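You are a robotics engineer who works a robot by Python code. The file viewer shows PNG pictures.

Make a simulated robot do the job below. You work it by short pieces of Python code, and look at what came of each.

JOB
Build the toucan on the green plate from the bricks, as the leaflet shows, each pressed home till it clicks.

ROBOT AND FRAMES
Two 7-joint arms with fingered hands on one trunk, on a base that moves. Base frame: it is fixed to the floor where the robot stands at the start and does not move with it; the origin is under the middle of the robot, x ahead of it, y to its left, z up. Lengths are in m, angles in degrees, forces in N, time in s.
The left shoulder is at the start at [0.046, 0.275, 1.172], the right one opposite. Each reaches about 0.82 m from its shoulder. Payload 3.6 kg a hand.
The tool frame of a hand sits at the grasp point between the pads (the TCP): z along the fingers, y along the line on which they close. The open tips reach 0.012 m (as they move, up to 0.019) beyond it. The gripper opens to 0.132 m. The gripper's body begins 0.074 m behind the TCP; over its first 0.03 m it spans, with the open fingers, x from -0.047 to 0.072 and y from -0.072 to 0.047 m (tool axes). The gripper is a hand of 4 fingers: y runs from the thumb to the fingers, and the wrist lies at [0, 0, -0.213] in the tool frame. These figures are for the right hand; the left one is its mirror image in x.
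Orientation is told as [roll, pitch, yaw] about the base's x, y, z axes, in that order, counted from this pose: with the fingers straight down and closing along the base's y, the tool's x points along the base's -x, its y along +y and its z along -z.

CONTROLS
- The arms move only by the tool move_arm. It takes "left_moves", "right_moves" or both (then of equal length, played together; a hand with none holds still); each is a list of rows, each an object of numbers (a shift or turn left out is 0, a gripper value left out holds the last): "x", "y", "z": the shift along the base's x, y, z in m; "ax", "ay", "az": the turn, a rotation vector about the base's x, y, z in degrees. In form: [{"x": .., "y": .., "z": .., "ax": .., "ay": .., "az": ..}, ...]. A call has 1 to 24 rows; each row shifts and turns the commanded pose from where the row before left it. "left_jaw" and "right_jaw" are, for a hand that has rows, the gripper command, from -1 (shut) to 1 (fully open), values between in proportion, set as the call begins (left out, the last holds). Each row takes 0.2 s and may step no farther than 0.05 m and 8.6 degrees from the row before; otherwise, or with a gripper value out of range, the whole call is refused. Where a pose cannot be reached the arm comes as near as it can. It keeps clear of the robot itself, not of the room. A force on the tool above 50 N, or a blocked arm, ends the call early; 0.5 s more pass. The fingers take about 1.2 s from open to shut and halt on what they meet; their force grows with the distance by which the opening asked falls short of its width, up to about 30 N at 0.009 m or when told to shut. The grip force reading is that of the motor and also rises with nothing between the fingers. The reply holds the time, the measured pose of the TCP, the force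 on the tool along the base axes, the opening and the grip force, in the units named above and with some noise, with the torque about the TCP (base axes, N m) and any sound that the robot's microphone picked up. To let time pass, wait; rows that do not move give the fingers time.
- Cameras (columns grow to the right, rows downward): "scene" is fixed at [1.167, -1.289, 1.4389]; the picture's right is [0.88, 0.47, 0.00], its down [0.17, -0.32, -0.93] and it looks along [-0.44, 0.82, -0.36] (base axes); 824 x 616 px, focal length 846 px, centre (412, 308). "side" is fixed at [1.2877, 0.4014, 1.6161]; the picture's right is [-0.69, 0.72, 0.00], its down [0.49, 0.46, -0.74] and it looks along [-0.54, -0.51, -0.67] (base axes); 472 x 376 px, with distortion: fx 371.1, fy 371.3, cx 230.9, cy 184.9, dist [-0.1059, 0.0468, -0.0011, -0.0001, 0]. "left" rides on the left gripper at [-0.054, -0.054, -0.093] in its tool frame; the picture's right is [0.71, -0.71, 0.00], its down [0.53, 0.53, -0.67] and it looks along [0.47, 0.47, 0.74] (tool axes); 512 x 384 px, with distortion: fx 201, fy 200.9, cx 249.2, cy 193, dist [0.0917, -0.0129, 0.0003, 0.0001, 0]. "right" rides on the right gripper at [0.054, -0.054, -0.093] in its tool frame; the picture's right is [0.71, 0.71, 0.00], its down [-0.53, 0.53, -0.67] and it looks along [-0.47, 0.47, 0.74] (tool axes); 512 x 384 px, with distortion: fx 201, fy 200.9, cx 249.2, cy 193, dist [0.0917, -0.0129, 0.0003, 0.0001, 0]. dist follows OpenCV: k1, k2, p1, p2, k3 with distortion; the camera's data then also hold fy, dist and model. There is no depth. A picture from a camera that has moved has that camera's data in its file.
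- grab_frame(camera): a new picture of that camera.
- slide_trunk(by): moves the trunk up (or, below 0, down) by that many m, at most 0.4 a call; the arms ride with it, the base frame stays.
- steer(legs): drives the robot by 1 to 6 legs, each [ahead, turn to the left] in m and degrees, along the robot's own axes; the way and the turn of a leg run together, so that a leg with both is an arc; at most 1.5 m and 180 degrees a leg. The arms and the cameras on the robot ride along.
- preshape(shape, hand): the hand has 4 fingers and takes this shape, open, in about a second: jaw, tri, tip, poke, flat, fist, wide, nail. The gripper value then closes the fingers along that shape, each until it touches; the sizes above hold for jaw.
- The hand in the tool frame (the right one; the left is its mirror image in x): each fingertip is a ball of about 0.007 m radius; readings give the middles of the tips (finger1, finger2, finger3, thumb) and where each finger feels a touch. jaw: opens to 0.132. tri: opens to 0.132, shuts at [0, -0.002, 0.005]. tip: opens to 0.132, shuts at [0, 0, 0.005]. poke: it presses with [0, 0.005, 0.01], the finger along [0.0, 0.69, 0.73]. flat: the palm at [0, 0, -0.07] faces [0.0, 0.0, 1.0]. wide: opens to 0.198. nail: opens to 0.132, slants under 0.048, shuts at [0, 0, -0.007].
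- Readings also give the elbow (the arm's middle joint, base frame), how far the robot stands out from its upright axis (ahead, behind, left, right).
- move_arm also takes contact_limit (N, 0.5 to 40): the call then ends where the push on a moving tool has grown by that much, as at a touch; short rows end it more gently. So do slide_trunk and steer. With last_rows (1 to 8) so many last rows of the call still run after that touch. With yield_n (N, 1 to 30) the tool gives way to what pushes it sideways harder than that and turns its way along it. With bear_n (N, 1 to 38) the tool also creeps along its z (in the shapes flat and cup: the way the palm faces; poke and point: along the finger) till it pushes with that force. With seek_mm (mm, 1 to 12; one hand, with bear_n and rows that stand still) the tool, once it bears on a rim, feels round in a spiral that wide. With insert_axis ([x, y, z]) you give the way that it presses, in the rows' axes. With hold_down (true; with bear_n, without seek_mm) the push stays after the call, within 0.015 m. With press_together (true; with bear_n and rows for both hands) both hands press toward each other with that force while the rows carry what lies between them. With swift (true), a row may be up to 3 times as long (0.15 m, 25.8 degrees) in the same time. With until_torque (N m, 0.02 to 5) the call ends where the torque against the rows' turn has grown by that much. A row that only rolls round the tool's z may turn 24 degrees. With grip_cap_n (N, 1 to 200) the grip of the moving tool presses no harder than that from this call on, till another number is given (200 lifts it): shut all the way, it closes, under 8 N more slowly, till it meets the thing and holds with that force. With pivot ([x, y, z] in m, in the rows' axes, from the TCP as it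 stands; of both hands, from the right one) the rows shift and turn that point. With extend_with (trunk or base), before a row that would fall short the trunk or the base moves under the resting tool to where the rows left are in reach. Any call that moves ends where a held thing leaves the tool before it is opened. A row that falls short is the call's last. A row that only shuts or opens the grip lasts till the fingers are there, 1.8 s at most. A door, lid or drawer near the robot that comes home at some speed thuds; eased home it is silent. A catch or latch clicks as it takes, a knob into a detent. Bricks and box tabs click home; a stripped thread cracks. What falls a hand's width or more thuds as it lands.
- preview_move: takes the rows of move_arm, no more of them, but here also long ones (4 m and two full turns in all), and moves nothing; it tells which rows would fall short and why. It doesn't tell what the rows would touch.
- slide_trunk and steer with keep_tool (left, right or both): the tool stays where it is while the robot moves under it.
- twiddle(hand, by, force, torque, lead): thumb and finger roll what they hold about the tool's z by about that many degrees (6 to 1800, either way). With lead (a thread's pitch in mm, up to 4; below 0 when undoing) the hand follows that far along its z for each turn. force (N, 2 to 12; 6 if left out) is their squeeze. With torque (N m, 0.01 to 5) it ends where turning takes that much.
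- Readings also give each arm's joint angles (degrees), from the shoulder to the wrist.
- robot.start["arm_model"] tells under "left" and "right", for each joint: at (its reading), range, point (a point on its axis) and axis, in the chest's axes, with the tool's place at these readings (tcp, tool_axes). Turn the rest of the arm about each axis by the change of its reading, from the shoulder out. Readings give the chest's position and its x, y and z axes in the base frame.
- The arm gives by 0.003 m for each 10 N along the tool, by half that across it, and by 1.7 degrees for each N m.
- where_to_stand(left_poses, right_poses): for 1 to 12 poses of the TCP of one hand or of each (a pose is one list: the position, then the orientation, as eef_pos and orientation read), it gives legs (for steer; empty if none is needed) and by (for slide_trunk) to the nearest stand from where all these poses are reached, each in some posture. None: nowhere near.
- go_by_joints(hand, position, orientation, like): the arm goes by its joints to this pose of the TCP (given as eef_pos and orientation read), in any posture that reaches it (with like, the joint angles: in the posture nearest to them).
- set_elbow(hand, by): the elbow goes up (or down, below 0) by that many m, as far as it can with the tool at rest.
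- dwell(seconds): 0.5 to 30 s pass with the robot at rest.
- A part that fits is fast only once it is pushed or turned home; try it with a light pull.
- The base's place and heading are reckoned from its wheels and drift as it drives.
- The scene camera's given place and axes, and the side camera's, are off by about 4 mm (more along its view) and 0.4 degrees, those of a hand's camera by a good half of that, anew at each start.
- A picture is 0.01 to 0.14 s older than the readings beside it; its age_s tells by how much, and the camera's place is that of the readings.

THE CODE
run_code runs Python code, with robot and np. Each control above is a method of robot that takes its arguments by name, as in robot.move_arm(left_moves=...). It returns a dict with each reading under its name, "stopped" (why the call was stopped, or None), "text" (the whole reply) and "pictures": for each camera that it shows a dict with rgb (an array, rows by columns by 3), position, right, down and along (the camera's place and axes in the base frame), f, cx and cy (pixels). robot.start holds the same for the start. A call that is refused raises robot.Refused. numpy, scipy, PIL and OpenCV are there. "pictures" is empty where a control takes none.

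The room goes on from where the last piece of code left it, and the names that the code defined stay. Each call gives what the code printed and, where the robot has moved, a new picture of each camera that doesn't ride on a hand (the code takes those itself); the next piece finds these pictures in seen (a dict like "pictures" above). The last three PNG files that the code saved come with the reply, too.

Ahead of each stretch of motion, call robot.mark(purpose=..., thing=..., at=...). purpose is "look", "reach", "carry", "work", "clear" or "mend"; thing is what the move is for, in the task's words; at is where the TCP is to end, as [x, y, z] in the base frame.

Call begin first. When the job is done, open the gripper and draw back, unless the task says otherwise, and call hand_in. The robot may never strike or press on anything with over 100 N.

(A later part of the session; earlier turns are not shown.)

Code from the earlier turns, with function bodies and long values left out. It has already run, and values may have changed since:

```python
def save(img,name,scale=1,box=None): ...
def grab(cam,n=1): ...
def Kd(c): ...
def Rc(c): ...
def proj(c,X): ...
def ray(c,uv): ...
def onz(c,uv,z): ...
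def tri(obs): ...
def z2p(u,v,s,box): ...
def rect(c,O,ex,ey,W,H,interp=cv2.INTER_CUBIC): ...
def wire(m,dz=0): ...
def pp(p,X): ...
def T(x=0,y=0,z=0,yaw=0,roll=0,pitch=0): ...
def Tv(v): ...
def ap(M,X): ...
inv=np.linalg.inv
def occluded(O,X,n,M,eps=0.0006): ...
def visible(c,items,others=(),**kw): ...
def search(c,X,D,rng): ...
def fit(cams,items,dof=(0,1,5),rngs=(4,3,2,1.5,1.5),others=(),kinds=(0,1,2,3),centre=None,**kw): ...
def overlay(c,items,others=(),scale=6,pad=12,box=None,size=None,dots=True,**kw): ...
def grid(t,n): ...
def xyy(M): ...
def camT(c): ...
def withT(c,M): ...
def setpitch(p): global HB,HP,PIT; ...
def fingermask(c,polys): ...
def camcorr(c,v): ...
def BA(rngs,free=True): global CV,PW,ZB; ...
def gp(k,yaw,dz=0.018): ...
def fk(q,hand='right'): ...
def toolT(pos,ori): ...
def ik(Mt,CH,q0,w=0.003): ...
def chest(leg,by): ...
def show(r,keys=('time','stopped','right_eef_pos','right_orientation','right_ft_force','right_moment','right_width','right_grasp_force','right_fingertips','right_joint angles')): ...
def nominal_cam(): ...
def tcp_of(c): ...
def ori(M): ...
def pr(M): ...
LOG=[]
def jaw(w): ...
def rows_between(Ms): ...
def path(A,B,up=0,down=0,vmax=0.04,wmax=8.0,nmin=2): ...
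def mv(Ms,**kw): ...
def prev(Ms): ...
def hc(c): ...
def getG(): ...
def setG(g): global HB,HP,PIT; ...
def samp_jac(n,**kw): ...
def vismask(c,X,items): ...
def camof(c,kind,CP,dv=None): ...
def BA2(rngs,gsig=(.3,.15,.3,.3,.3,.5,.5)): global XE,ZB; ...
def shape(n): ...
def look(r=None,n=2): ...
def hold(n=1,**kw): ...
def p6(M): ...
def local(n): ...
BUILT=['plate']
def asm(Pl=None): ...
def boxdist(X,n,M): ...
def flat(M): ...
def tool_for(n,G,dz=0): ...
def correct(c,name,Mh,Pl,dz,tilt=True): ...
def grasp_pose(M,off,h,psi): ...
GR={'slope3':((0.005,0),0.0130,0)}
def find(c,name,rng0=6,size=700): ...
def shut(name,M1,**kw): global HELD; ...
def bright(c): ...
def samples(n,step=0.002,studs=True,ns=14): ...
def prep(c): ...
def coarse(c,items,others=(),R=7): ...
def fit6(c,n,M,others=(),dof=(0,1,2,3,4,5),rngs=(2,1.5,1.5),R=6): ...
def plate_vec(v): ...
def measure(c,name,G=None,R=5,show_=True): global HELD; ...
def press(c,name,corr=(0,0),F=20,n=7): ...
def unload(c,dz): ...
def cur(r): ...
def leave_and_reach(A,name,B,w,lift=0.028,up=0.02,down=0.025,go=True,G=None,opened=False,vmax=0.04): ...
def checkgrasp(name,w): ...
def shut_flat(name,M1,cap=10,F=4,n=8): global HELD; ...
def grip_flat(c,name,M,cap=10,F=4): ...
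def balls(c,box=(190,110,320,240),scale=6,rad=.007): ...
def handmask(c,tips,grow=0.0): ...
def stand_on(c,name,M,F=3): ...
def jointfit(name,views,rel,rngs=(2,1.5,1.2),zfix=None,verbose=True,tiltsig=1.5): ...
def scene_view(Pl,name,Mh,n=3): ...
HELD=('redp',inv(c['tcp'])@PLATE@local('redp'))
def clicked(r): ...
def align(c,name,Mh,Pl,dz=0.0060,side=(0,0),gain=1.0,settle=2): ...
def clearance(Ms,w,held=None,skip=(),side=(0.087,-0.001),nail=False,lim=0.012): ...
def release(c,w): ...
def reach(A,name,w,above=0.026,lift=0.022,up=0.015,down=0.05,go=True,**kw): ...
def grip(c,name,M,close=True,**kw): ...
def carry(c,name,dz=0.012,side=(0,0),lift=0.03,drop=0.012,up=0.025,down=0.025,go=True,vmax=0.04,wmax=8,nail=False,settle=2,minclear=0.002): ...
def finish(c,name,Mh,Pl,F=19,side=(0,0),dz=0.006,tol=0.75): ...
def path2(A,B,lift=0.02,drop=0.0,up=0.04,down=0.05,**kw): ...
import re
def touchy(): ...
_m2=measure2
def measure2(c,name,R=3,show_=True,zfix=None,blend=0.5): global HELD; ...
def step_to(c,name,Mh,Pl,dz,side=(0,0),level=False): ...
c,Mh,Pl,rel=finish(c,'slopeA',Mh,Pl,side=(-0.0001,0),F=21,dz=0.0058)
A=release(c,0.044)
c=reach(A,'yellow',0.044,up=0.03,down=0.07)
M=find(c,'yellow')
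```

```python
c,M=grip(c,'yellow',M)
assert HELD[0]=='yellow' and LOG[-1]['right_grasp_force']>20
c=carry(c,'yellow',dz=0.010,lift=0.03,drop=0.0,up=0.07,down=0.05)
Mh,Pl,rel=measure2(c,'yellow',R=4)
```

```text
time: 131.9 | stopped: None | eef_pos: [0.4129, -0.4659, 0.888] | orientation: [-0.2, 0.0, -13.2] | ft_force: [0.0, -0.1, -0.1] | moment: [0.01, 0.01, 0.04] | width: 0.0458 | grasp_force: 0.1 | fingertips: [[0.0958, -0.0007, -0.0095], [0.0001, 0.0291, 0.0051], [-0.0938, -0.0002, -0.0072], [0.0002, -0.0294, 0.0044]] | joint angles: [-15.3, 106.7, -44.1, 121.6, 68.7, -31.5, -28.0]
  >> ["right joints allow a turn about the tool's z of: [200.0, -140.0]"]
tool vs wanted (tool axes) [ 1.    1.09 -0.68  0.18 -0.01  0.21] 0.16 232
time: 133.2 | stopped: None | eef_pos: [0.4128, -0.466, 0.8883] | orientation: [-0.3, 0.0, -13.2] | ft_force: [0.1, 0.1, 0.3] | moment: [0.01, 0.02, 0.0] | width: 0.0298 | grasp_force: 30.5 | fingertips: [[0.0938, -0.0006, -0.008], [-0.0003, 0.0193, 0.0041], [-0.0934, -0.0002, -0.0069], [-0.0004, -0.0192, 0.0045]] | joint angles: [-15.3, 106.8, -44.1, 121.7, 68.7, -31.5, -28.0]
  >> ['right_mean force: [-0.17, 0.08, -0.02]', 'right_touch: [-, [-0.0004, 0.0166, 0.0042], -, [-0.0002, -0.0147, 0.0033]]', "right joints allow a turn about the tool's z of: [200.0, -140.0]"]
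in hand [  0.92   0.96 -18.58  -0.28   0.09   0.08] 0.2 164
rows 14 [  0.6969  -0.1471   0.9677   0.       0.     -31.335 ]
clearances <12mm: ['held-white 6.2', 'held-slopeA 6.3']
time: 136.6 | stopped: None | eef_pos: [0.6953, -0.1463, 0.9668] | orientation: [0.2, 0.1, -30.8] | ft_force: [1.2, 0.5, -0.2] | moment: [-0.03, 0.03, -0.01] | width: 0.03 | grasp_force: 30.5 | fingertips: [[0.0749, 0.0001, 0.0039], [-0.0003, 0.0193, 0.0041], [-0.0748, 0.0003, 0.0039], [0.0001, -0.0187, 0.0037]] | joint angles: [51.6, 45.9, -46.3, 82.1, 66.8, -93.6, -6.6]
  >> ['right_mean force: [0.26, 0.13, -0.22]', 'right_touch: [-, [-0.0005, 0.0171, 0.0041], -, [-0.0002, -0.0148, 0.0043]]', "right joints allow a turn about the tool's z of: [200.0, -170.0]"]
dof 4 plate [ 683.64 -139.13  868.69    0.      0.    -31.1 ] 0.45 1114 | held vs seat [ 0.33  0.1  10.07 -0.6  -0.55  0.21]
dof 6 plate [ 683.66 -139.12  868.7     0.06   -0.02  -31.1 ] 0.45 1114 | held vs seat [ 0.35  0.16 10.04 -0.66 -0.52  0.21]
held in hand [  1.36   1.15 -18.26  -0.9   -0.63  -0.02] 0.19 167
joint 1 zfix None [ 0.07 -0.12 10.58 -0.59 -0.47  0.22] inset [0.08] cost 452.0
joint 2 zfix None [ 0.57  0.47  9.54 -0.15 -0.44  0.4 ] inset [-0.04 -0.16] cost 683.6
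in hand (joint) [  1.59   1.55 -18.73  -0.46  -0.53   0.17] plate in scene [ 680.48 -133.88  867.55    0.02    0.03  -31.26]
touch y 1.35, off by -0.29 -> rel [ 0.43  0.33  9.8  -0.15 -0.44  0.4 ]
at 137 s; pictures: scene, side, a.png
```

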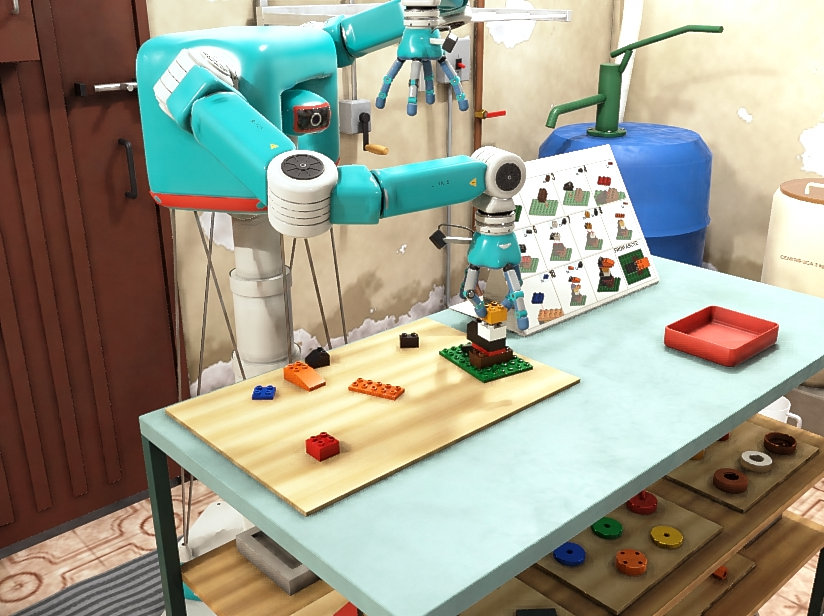

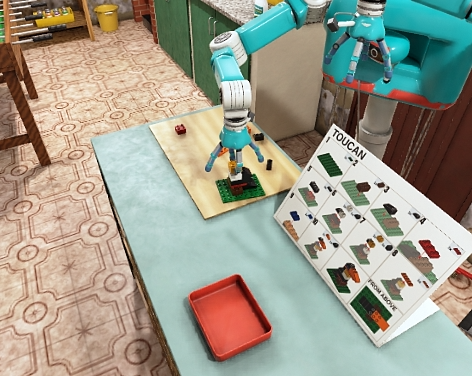

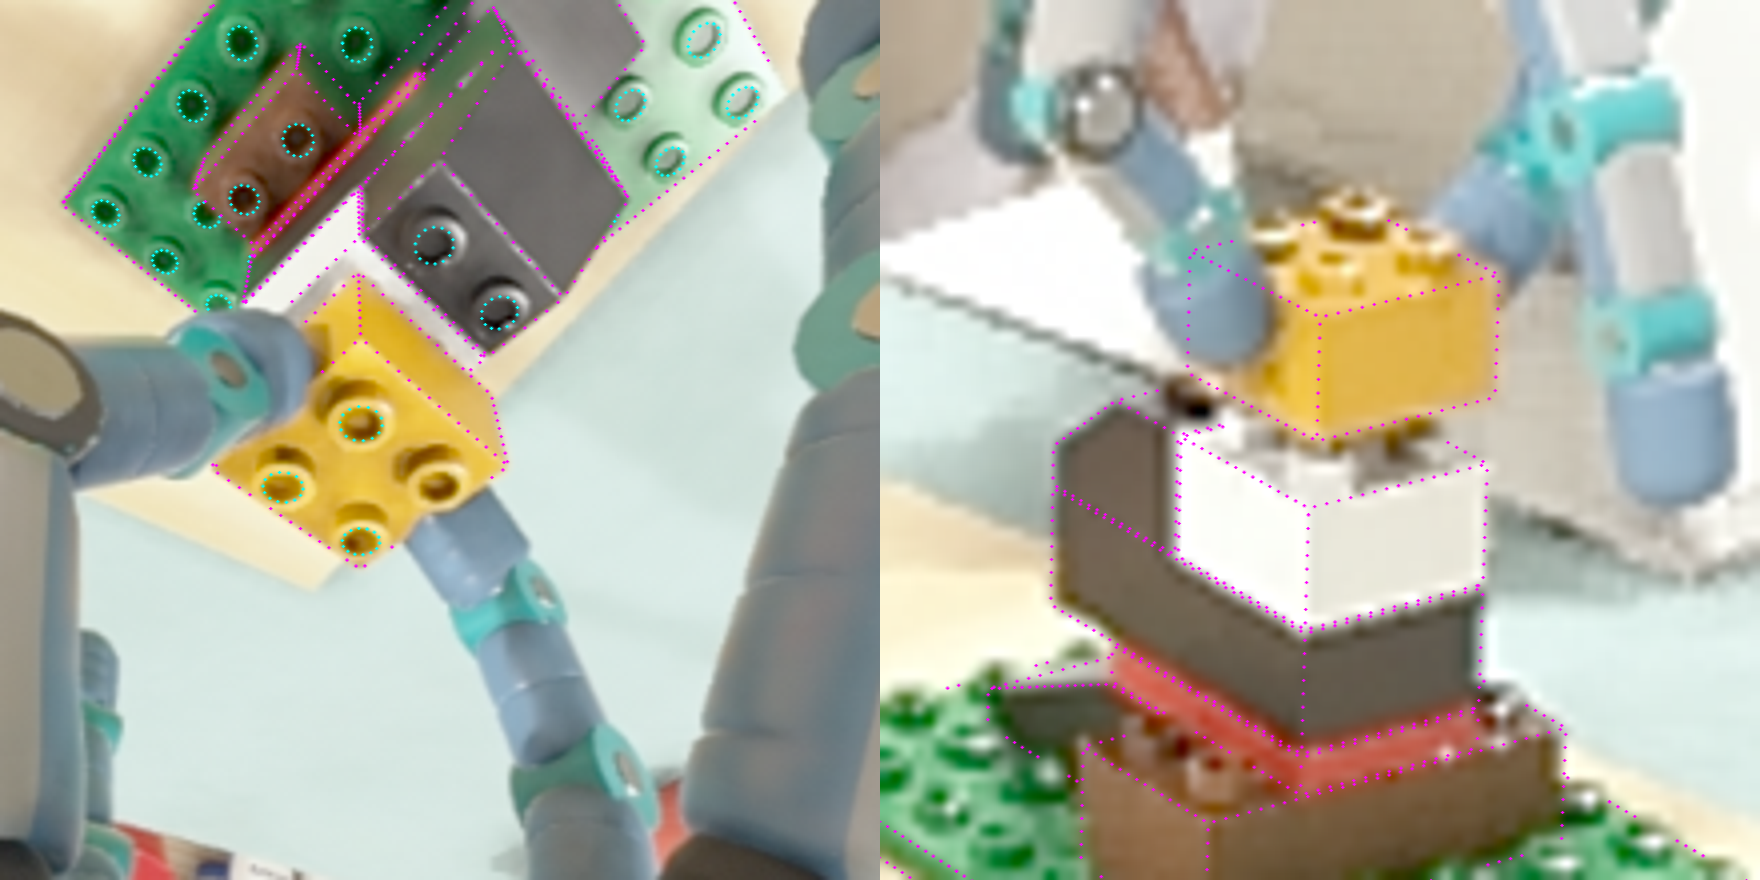

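```python
c,Mh,Pl,rel=finish(c,'yellow',Mh,Pl,F=19)
```

```text
cmd in plate axes [-0.39 -0.3  -3.8 ]
time: 137.7 | stopped: None | eef_pos: [0.6968, -0.1465, 0.9641] | orientation: [0.4, 0.1, -30.9] | ft_force: [0.4, 0.3, 0.3] | moment: [-0.02, 0.0, 0.01] | width: 0.03 | grasp_force: 30.0 | fingertips: [[0.0749, 0.0001, 0.0039], [-0.0003, 0.0193, 0.0041], [-0.0748, 0.0003, 0.0039], [0.0001, -0.0187, 0.0037]] | joint angles: [51.5, 45.7, -46.4, 81.7, 66.6, -93.2, -6.9]
  >> ['right_mean force: [0.09, -0.51, -0.01]', 'right_touch: [-, [0.0002, 0.0159, 0.0043], -, [-0.0001, -0.0153, 0.0045]]', "right joints allow a turn about the tool's z of: [200.0, -170.0]"]
dof 4 plate [ 683.27 -140.05  867.98    0.      0.    -31.13] 0.45 1095 | held vs seat [ 1.11  0.49  7.16 -0.53 -0.53  0.22]
dof 6 plate [ 683.28 -140.02  868.02    0.13    0.04  -31.12] 0.46 1095 | held vs seat [ 1.07  0.64  7.13 -0.66 -0.57  0.21]
held in hand [  1.36   1.15 -18.26  -0.92  -0.62   0.  ] 0.16 168
joint 1 zfix None [ 0.78  0.39  7.65 -0.62 -0.52  0.22] inset [0.08] cost 435.3
joint 2 zfix None [ 1.15  0.78  6.88 -0.39 -0.49  0.29] inset [-0.02 -0.26] cost 656.3
in hand (joint) [  1.45   1.33 -18.47  -0.69  -0.53   0.09] plate in scene [ 680.83 -134.7   867.97    0.01    0.01  -31.27]
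touch y 1.10, off by -0.37 -> rel [ 0.97  0.59  7.21 -0.39 -0.49  0.29]
at 138 s; pictures: scene, side, a.png
```

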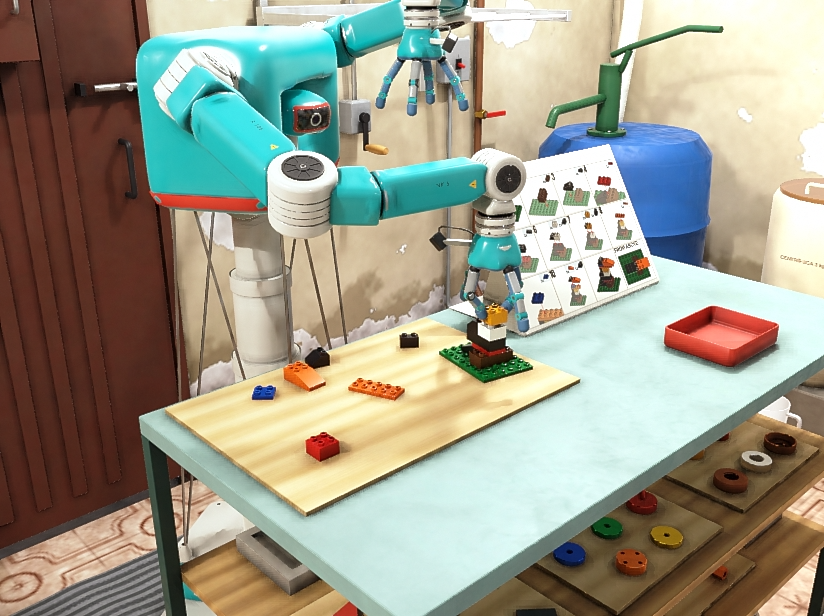

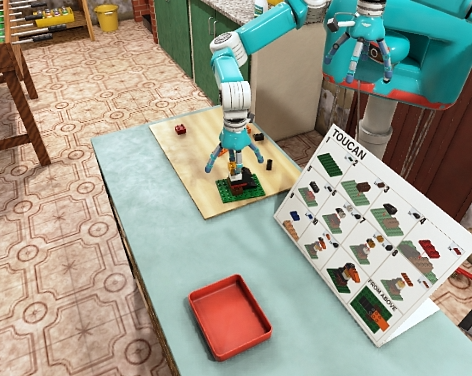

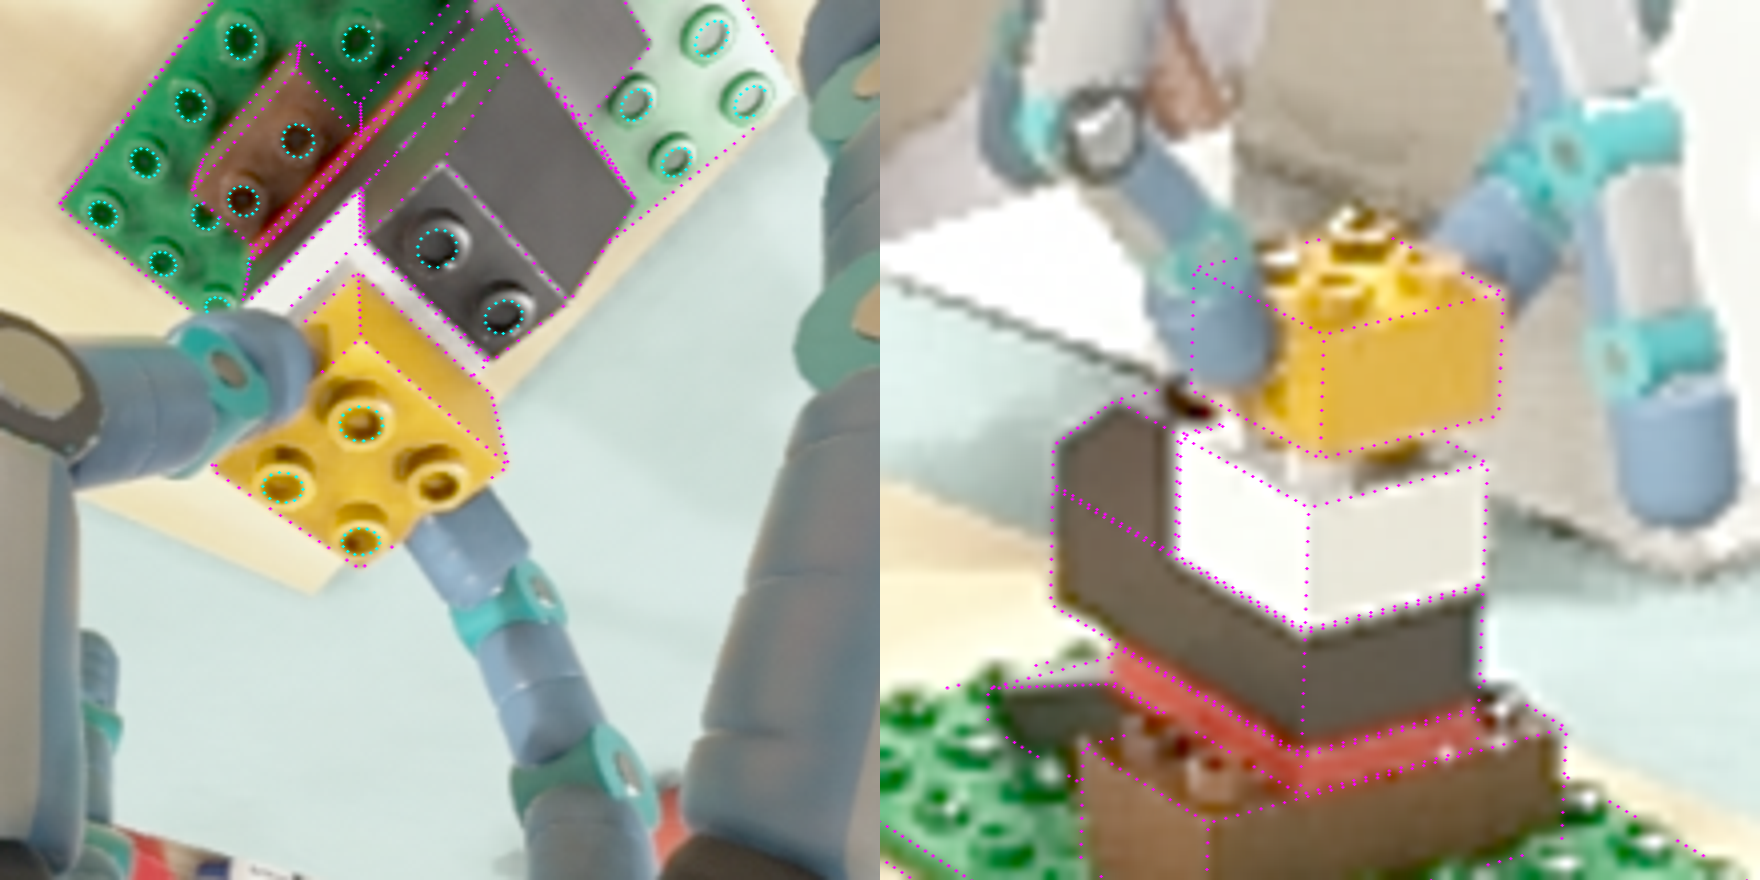

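```python
c,Mh,Pl,rel=finish(c,'yellow',Mh,Pl,F=19,dz=0.0056)
```

```text
cmd in plate axes [-0.88 -0.52 -1.61]
time: 138.5 | stopped: None | eef_pos: [0.6955, -0.1468, 0.961] | orientation: [0.4, 0.0, -30.9] | ft_force: [0.1, -0.6, -0.5] | moment: [0.0, 0.0, 0.01] | width: 0.03 | grasp_force: 30.0 | fingertips: [[0.0749, 0.0001, 0.0039], [-0.0003, 0.0193, 0.0041], [-0.0748, 0.0003, 0.0039], [0.0001, -0.0187, 0.0037]] | joint angles: [51.2, 45.7, -46.4, 81.7, 66.5, -93.0, -6.9]
  >> ['right_mean force: [0.34, 0.07, -0.46]', 'right_touch: [-, [-0.0001, 0.0169, 0.0035], -, [-0.0004, -0.0151, 0.0034]]', "right joints allow a turn about the tool's z of: [200.0, -170.0]"]
dof 4 plate [ 684.25 -138.03  868.85    0.      0.    -31.03] 0.44 1075 | held vs seat [ 0.78 -0.01  4.87 -0.42 -0.82  0.22]
dof 6 plate [ 684.28 -138.05  868.84   -0.01   -0.08  -31.04] 0.45 1078 | held vs seat [ 0.86 -0.02  4.86 -0.41 -0.74  0.23]
held in hand [  1.48   1.25 -18.4   -0.71  -0.78   0.06] 0.14 167
joint 1 zfix None [ 0.63 -0.25  5.26 -0.36 -0.67  0.22] inset [0.06] cost 423.5
joint 2 zfix None [ 1.05  0.28  4.44 -0.12 -0.63  0.35] inset [-0.04  0.14] cost 650.3
in hand (joint) [  1.66   1.55 -18.78  -0.43  -0.67   0.18] plate in scene [ 680.84 -134.7   867.96   -0.02    0.01  -31.26]
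touch y 1.08, off by -0.56 -> rel [ 0.78 -0.    4.94 -0.12 -0.63  0.35]
at 139 s; pictures: scene, side, a.png
```

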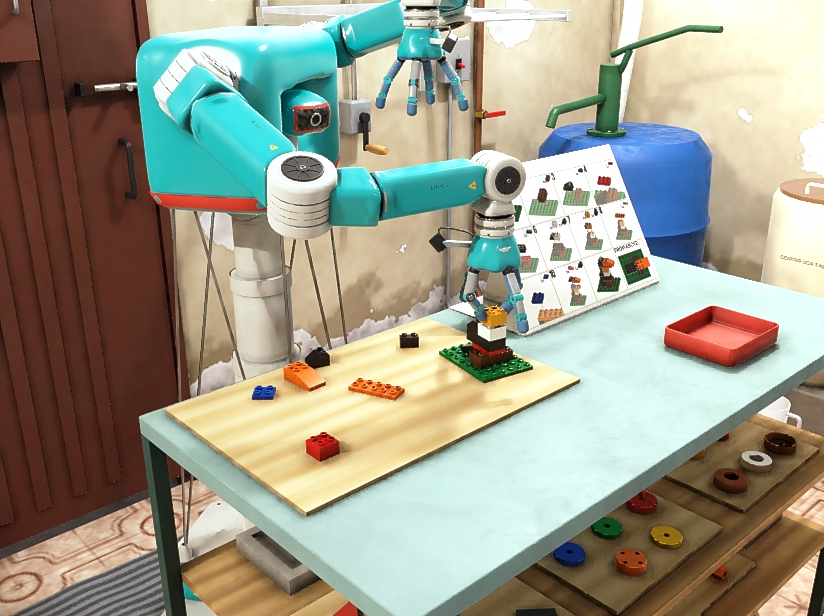

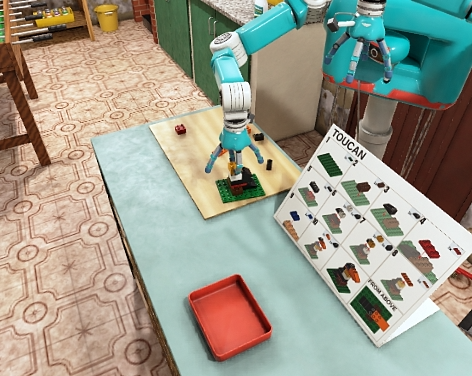

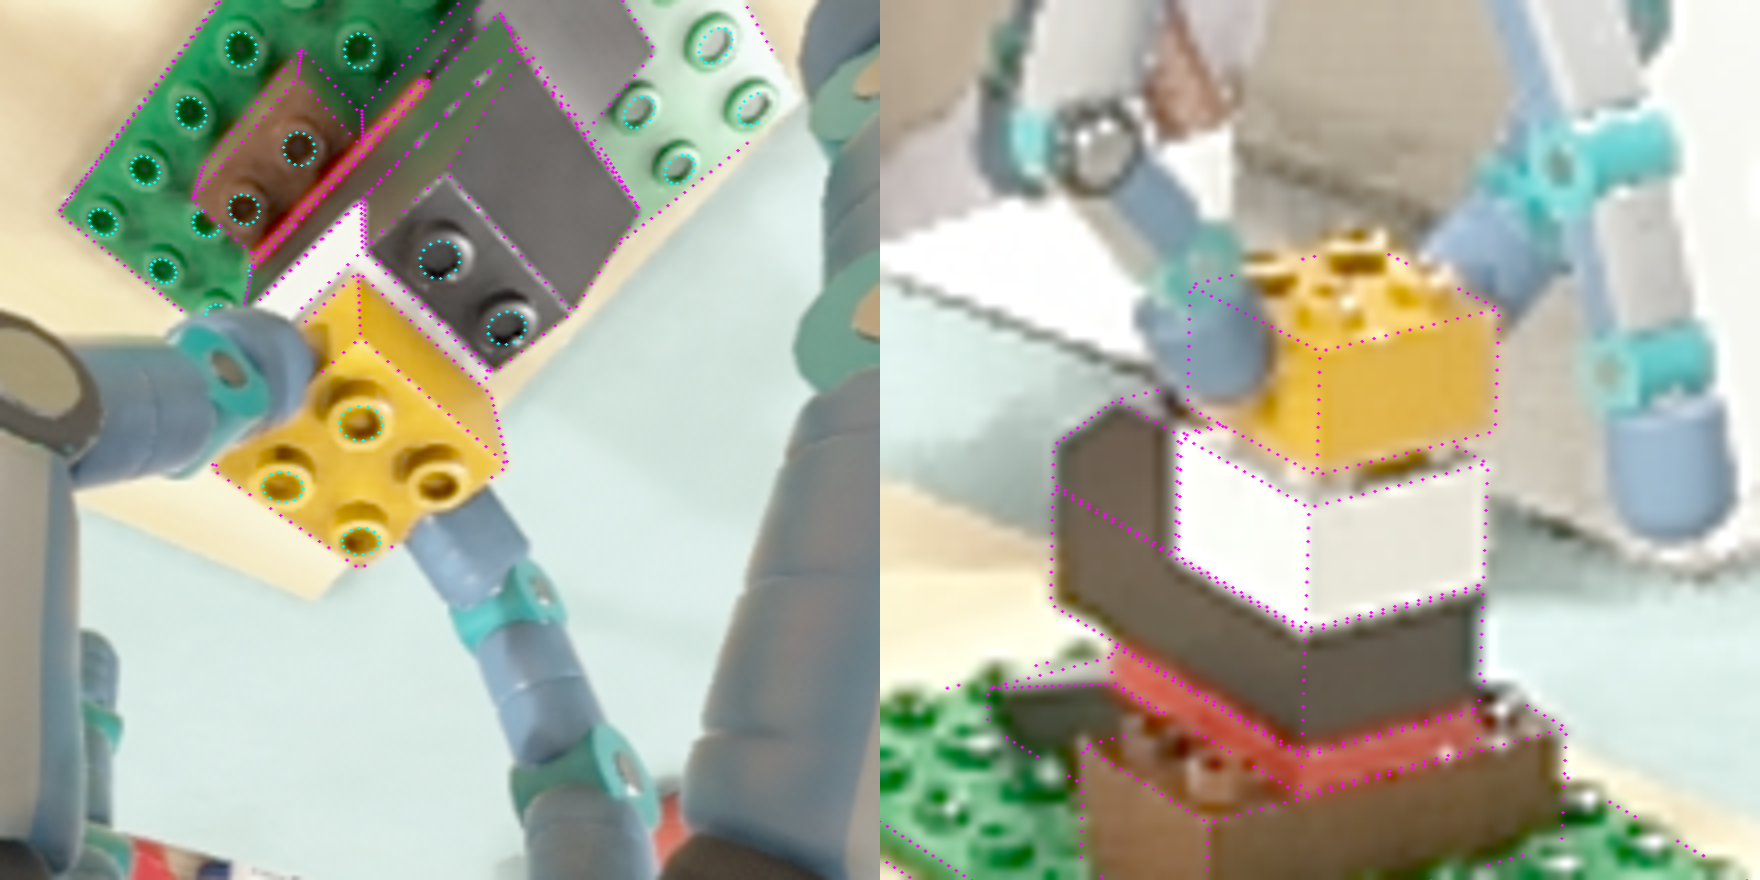

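```python
r,c=press(c,'yellow',(-0.0009,-0.0001),F=19,n=7); Mh,Pl,rel=measure2(c,'yellow',R=5)
```

```text
time: 140.3 | stopped: None | eef_pos: [0.6958, -0.1461, 0.9546] | orientation: [0.5, -0.3, -30.9] | ft_force: [-3.1, -1.9, 17.9] | moment: [-0.08, 0.05, -0.01] | width: 0.0308 | grasp_force: 30.1 | fingertips: [[0.0749, 0.0001, 0.0039], [-0.0003, 0.0193, 0.0041], [-0.0748, 0.0003, 0.0039], [0.0003, -0.0175, 0.0034]] | joint angles: [50.8, 45.2, -46.7, 80.9, 65.7, -92.0, -7.3]
  >> ['right_mean force: [-0.73, -1.77, 14.18]', 'right_touch: [-, [-0.0002, 0.017, 0.0034], -, [0.0005, -0.0153, 0.0041]]', "right joints allow a turn about the tool's z of: [200.0, -170.0]", 'heard: click']
dof 4 plate [ 684.61 -137.65  868.24    0.      0.    -30.81] 0.45 1064 | held vs seat [ 0.53  0.61 -0.11  0.01 -1.27  0.05]
dof 6 plate [ 684.62 -137.65  868.24    0.01   -0.03  -30.81] 0.45 1063 | held vs seat [ 0.55  0.62 -0.12 -0.01 -1.24  0.05]
held in hand [  1.85   1.62 -17.06  -0.55  -1.01   0.08] 0.21 168
joint 1 zfix None [ 0.04  0.12  0.76  0.01 -1.14  0.04] inset [0.14] cost 441.3
joint 2 zfix None [ 0.33  0.46  0.07 -0.01 -0.99  0.04] inset [ 0.05 -0.05] cost 646.9
in hand (joint) [  1.64   1.45 -16.79  -0.54  -0.74   0.07] plate in scene [ 680.9  -133.61  867.45   -0.04    0.03  -31.03]
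touch y 0.98, off by -0.58 -> rel [ 0.04  0.17  0.58 -0.01 -0.99  0.04]
at 140 s; pictures: scene, side, a.png
```

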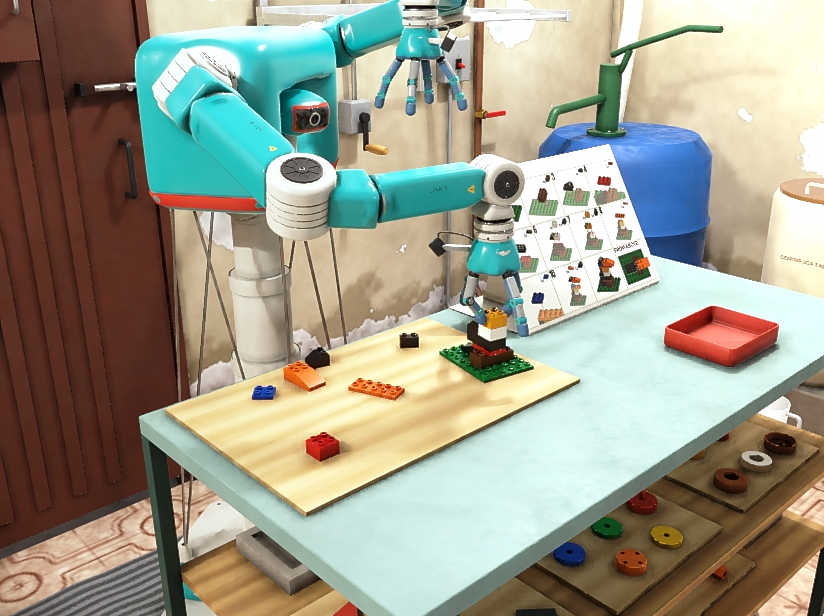

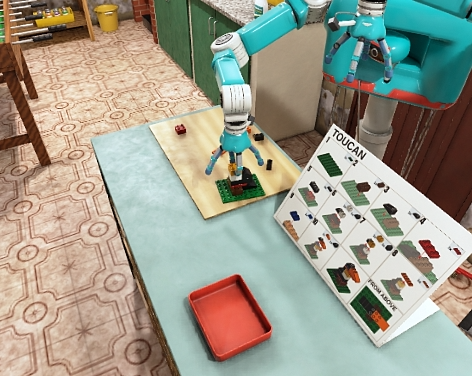

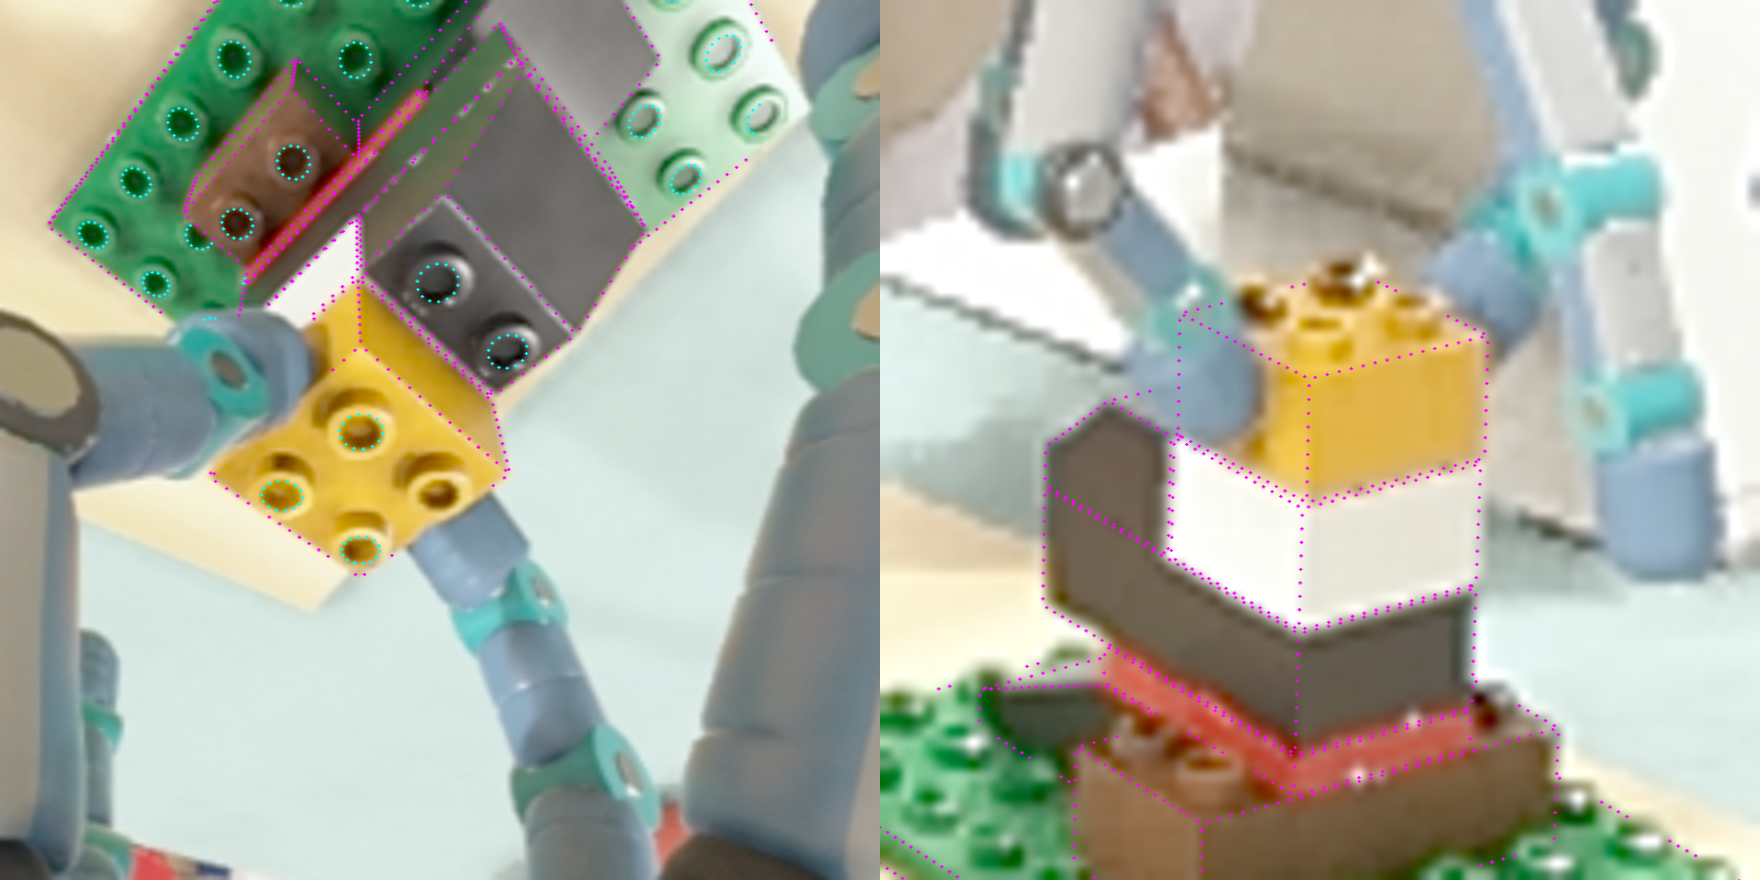

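```python
BUILT.append('yellow'); PLATE=T(0.6844,-0.138,0.8687,-30.9)
GR['black12']=((0,0),0.0125,0); G=checkgrasp('black12',0.044)
A=release(c,0.044)
c=reach(A,'black12',0.044,lift=0.026,up=0.03,down=0.09)
M=find(c,'black12')
```

```text
black12 [  0.544   -0.1397   0.8879   0.       0.     -56.0356]
clearances <12mm: ['pinch-black12 5.9']
clearances <12mm: ['pinch-black12 5.9']
clearances <12mm: ['pinch-black12 5.9']
time: 141.1 | stopped: None | eef_pos: [0.6952, -0.1463, 0.9554] | orientation: [0.3, 0.1, -30.9] | ft_force: [0.2, 0.2, -0.4] | moment: [0.01, 0.01, -0.03] | width: 0.0377 | grasp_force: 0.0 | fingertips: [[0.0749, 0.0001, 0.0039], [0.0008, 0.0237, 0.0045], [-0.0748, 0.0003, 0.0039], [-0.0003, -0.0225, 0.0041]] | joint angles: [50.8, 45.2, -46.7, 81.2, 65.9, -92.3, -7.0]
  >> ["right joints allow a turn about the tool's z of: [200.0, -170.0]"]
rows 8
clearances <12mm: ['pinch-yellow 11.0']
clearances <12mm: ['pinch-yellow 11.0']
time: 143.2 | stopped: None | eef_pos: [0.5439, -0.1397, 0.9127] | orientation: [0.1, -0.3, -56.2] | ft_force: [0.1, -0.6, -0.6] | moment: [-0.02, 0.01, -0.03] | width: 0.0437 | grasp_force: 0.2 | fingertips: [[0.0962, 0.0, -0.0091], [-0.0001, 0.028, 0.0044], [-0.091, -0.0001, -0.0054], [0.0, -0.0281, 0.0051]] | joint angles: [32.2, 47.6, -47.0, 113.2, 55.5, -95.1, 38.7]
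  >> ["right joints allow a turn about the tool's z of: [150.0, -220.0]"]
reached - planned [-0.0005  0.0004 -0.0025  0.0892 -0.3318 -0.1272]
was [ 544.01 -139.66  869.6     0.      0.    -56.04] 
3dof [ 542.91 -139.37  868.98    0.      0.    -56.72] 0.38 156 
4dof [ 544.22 -139.53  866.92    0.      0.    -56.3 ] 0.22 156
at 143 s; pictures: scene, side, a.png
```

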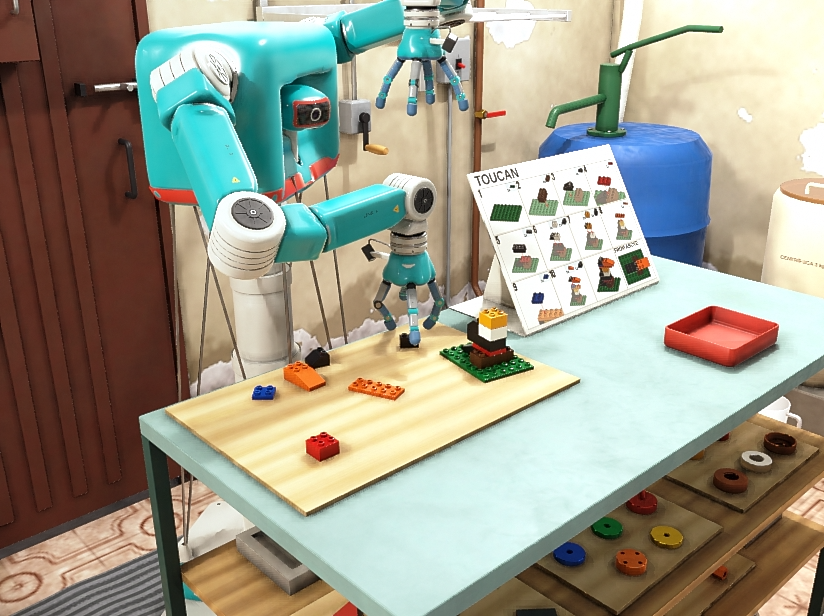

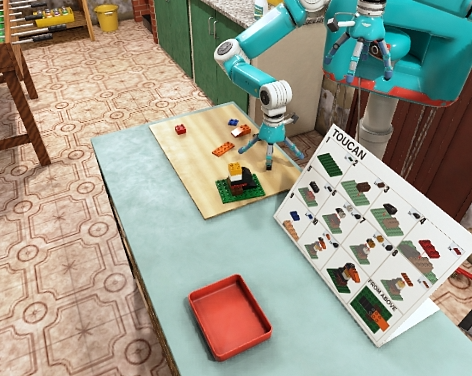

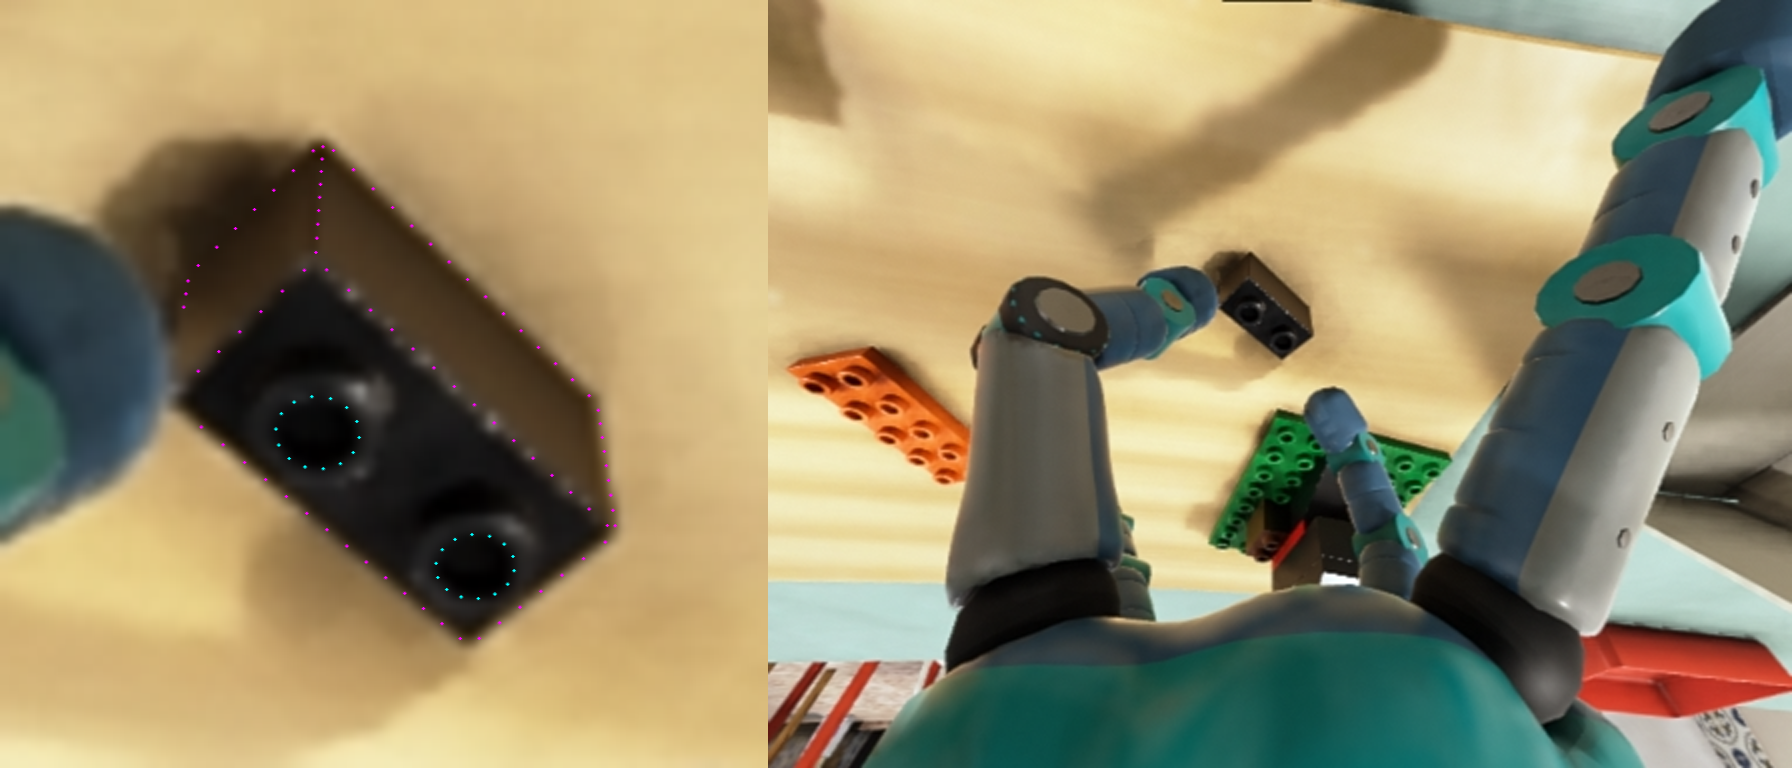

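```python
GR['black12']=((0,0),0.0135,0)
c,M=grip(c,'black12',M,close=False)
rel=p6(inv(grasp_pose(M,*GR['black12']))@c['tcp'])
if abs(rel[0])<1.6 and np.abs(rel[1:3]).max()<2.6:
    c,M=shut('black12',M)
    carry(c,'black12',dz=0.010,side=(-0.004,0),lift=0.06,drop=0.012,up=0.07,down=0.03,go=False)
```

```text
time: 144.2 | stopped: None | eef_pos: [0.5445, -0.1391, 0.8882] | orientation: [0.0, 0.2, -56.2] | ft_force: [0.0, -0.4, -0.5] | moment: [0.02, -0.02, 0.01] | width: 0.0437 | grasp_force: 0.2 | fingertips: [[0.0962, 0.0, -0.0091], [-0.0001, 0.028, 0.0044], [-0.091, -0.0001, -0.0054], [0.0, -0.0281, 0.0051]] | joint angles: [30.7, 46.4, -48.4, 110.2, 53.4, -91.9, 37.1]
  >> ["right joints allow a turn about the tool's z of: [160.0, -220.0]"]
tool vs wanted (tool axes) [ 1.08  0.39 -0.31  0.01  0.23 -0.29] 0.25 161
time: 145.7 | stopped: None | eef_pos: [0.5444, -0.1391, 0.8883] | orientation: [0.0, 0.2, -56.2] | ft_force: [-0.3, 0.2, -0.6] | moment: [0.02, 0.04, 0.02] | width: 0.0282 | grasp_force: 30.0 | fingertips: [[0.0889, -0.0001, -0.0032], [-0.0005, 0.0189, 0.0047], [-0.0858, 0.0006, -0.0019], [0.0001, -0.0194, 0.0041]] | joint angles: [30.7, 46.4, -48.4, 110.2, 53.3, -91.9, 37.1]
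  >> ['right_mean force: [-0.06, 0.01, 0.2]', 'right_touch: [-, [-0.0001, 0.0162, 0.0049], -, [0.0002, -0.0159, 0.0035]]', "right joints allow a turn about the tool's z of: [160.0, -220.0]"]
in hand [  1.92   1.23 -19.61  -0.72   2.02   0.01] 0.12 95
rows 9 [  0.6718  -0.1319   0.9687   0.       0.     -30.9354]
clearances <12mm: ['held-white 7.6', 'held-slopeA 5.9', 'pinch-yellow 7.2', 'held-yellow 4.8']
every row is in reach
right fingertips at the last pose, as now bent (base frame): [[0.595, -0.087, 0.971], [0.681, -0.117, 0.963], [0.745, -0.178, 0.971], [0.662, -0.15, 0.965]]
at 146 s; pictures: scene, side, a.png
```

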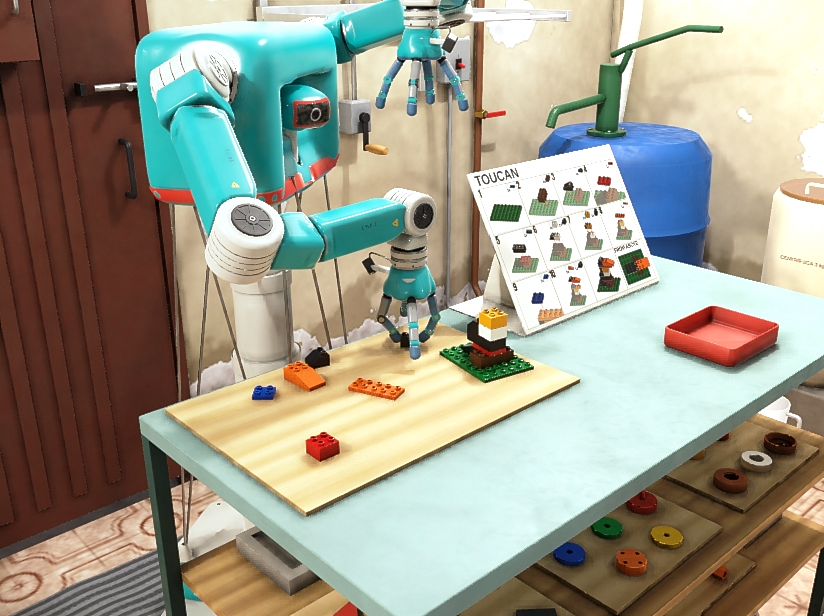

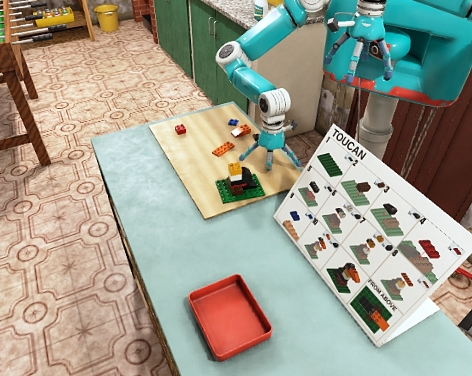

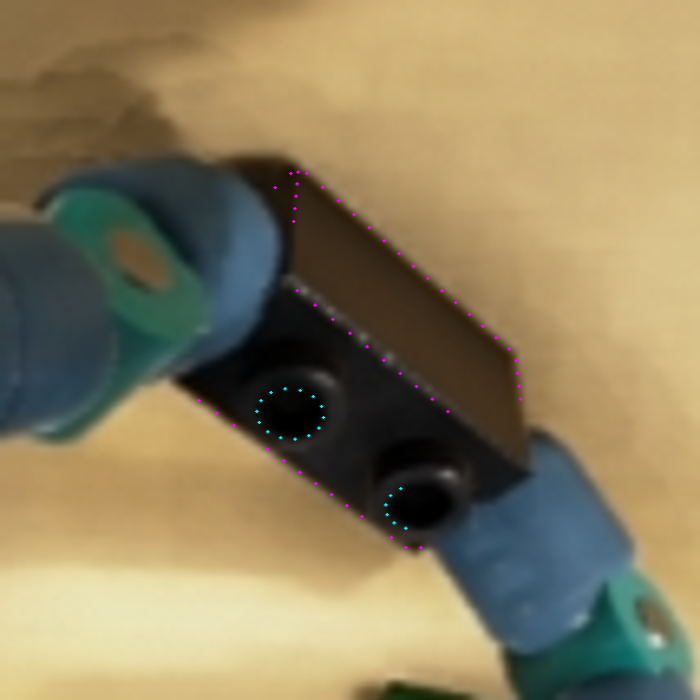

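```python
HELD=('black12',np.diag([-1,1,-1,1.])@T(.0012,.00045,-.0183))
c=carry(c,'black12',dz=0.010,side=(-0.004,0),lift=0.06,drop=0.012,up=0.07,down=0.03)
Mh,Pl,rel=measure2(c,'black12',R=3,blend=0.8)
```

```text
rows 9 [  0.6728  -0.1316   0.9674   0.       0.     -30.9   ]
clearances <12mm: ['held-white 7.9', 'held-slopeA 6.3', 'pinch-yellow 6.7', 'held-yellow 4.8']
time: 148.0 | stopped: None | eef_pos: [0.6714, -0.1347, 0.9683] | orientation: [0.0, 0.0, -31.1] | ft_force: [0.5, 0.2, 0.0] | moment: [-0.03, -0.01, 0.01] | width: 0.0282 | grasp_force: 29.3 | fingertips: [[0.0757, 0.0003, 0.0047], [-0.0005, 0.0189, 0.0047], [-0.0757, 0.0003, 0.0045], [0.0001, -0.0194, 0.0041]] | joint angles: [51.0, 46.7, -49.0, 87.6, 67.5, -92.9, -1.0]
  >> ['right_mean force: [-0.32, 0.07, 0.03]', 'right_touch: [-, [0.0001, 0.0159, 0.0049], -, [0.0008, -0.0161, 0.0046]]', "right joints allow a turn about the tool's z of: [190.0, -170.0]"]
dof 4 plate [ 684.42 -137.81  868.95    0.      0.    -30.79] 0.35 1100 | held vs seat [-1.56 -2.25  8.11 -0.7   2.56 -0.59]
dof 6 plate [ 684.37 -137.84  868.62   -0.26    0.33  -30.8 ] 0.34 1098 | held vs seat [-1.99 -2.57  8.37 -0.43  2.23 -0.56]
held in hand [  2.15   1.61 -20.12  -0.66   2.38  -0.29] 0.19 86
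joint 1 zfix None [-1.49 -2.09  7.59 -0.4   1.69 -0.59] inset [-0.18] cost 360.0
joint 2 zfix None [-2.88 -3.49  9.97 -0.35  1.68 -0.62] inset [0.07 0.36] cost 609.7
in hand (joint) [  1.45   0.77 -18.6   -0.63   1.97  -0.34] plate in scene [ 682.03 -135.65  868.56   -0.13    0.05  -30.95]
touch y 0.32, off by -0.57 -> rel [-3.35 -3.95 10.8  -0.35  1.68 -0.62]
at 148 s; pictures: scene, side, a.png
```

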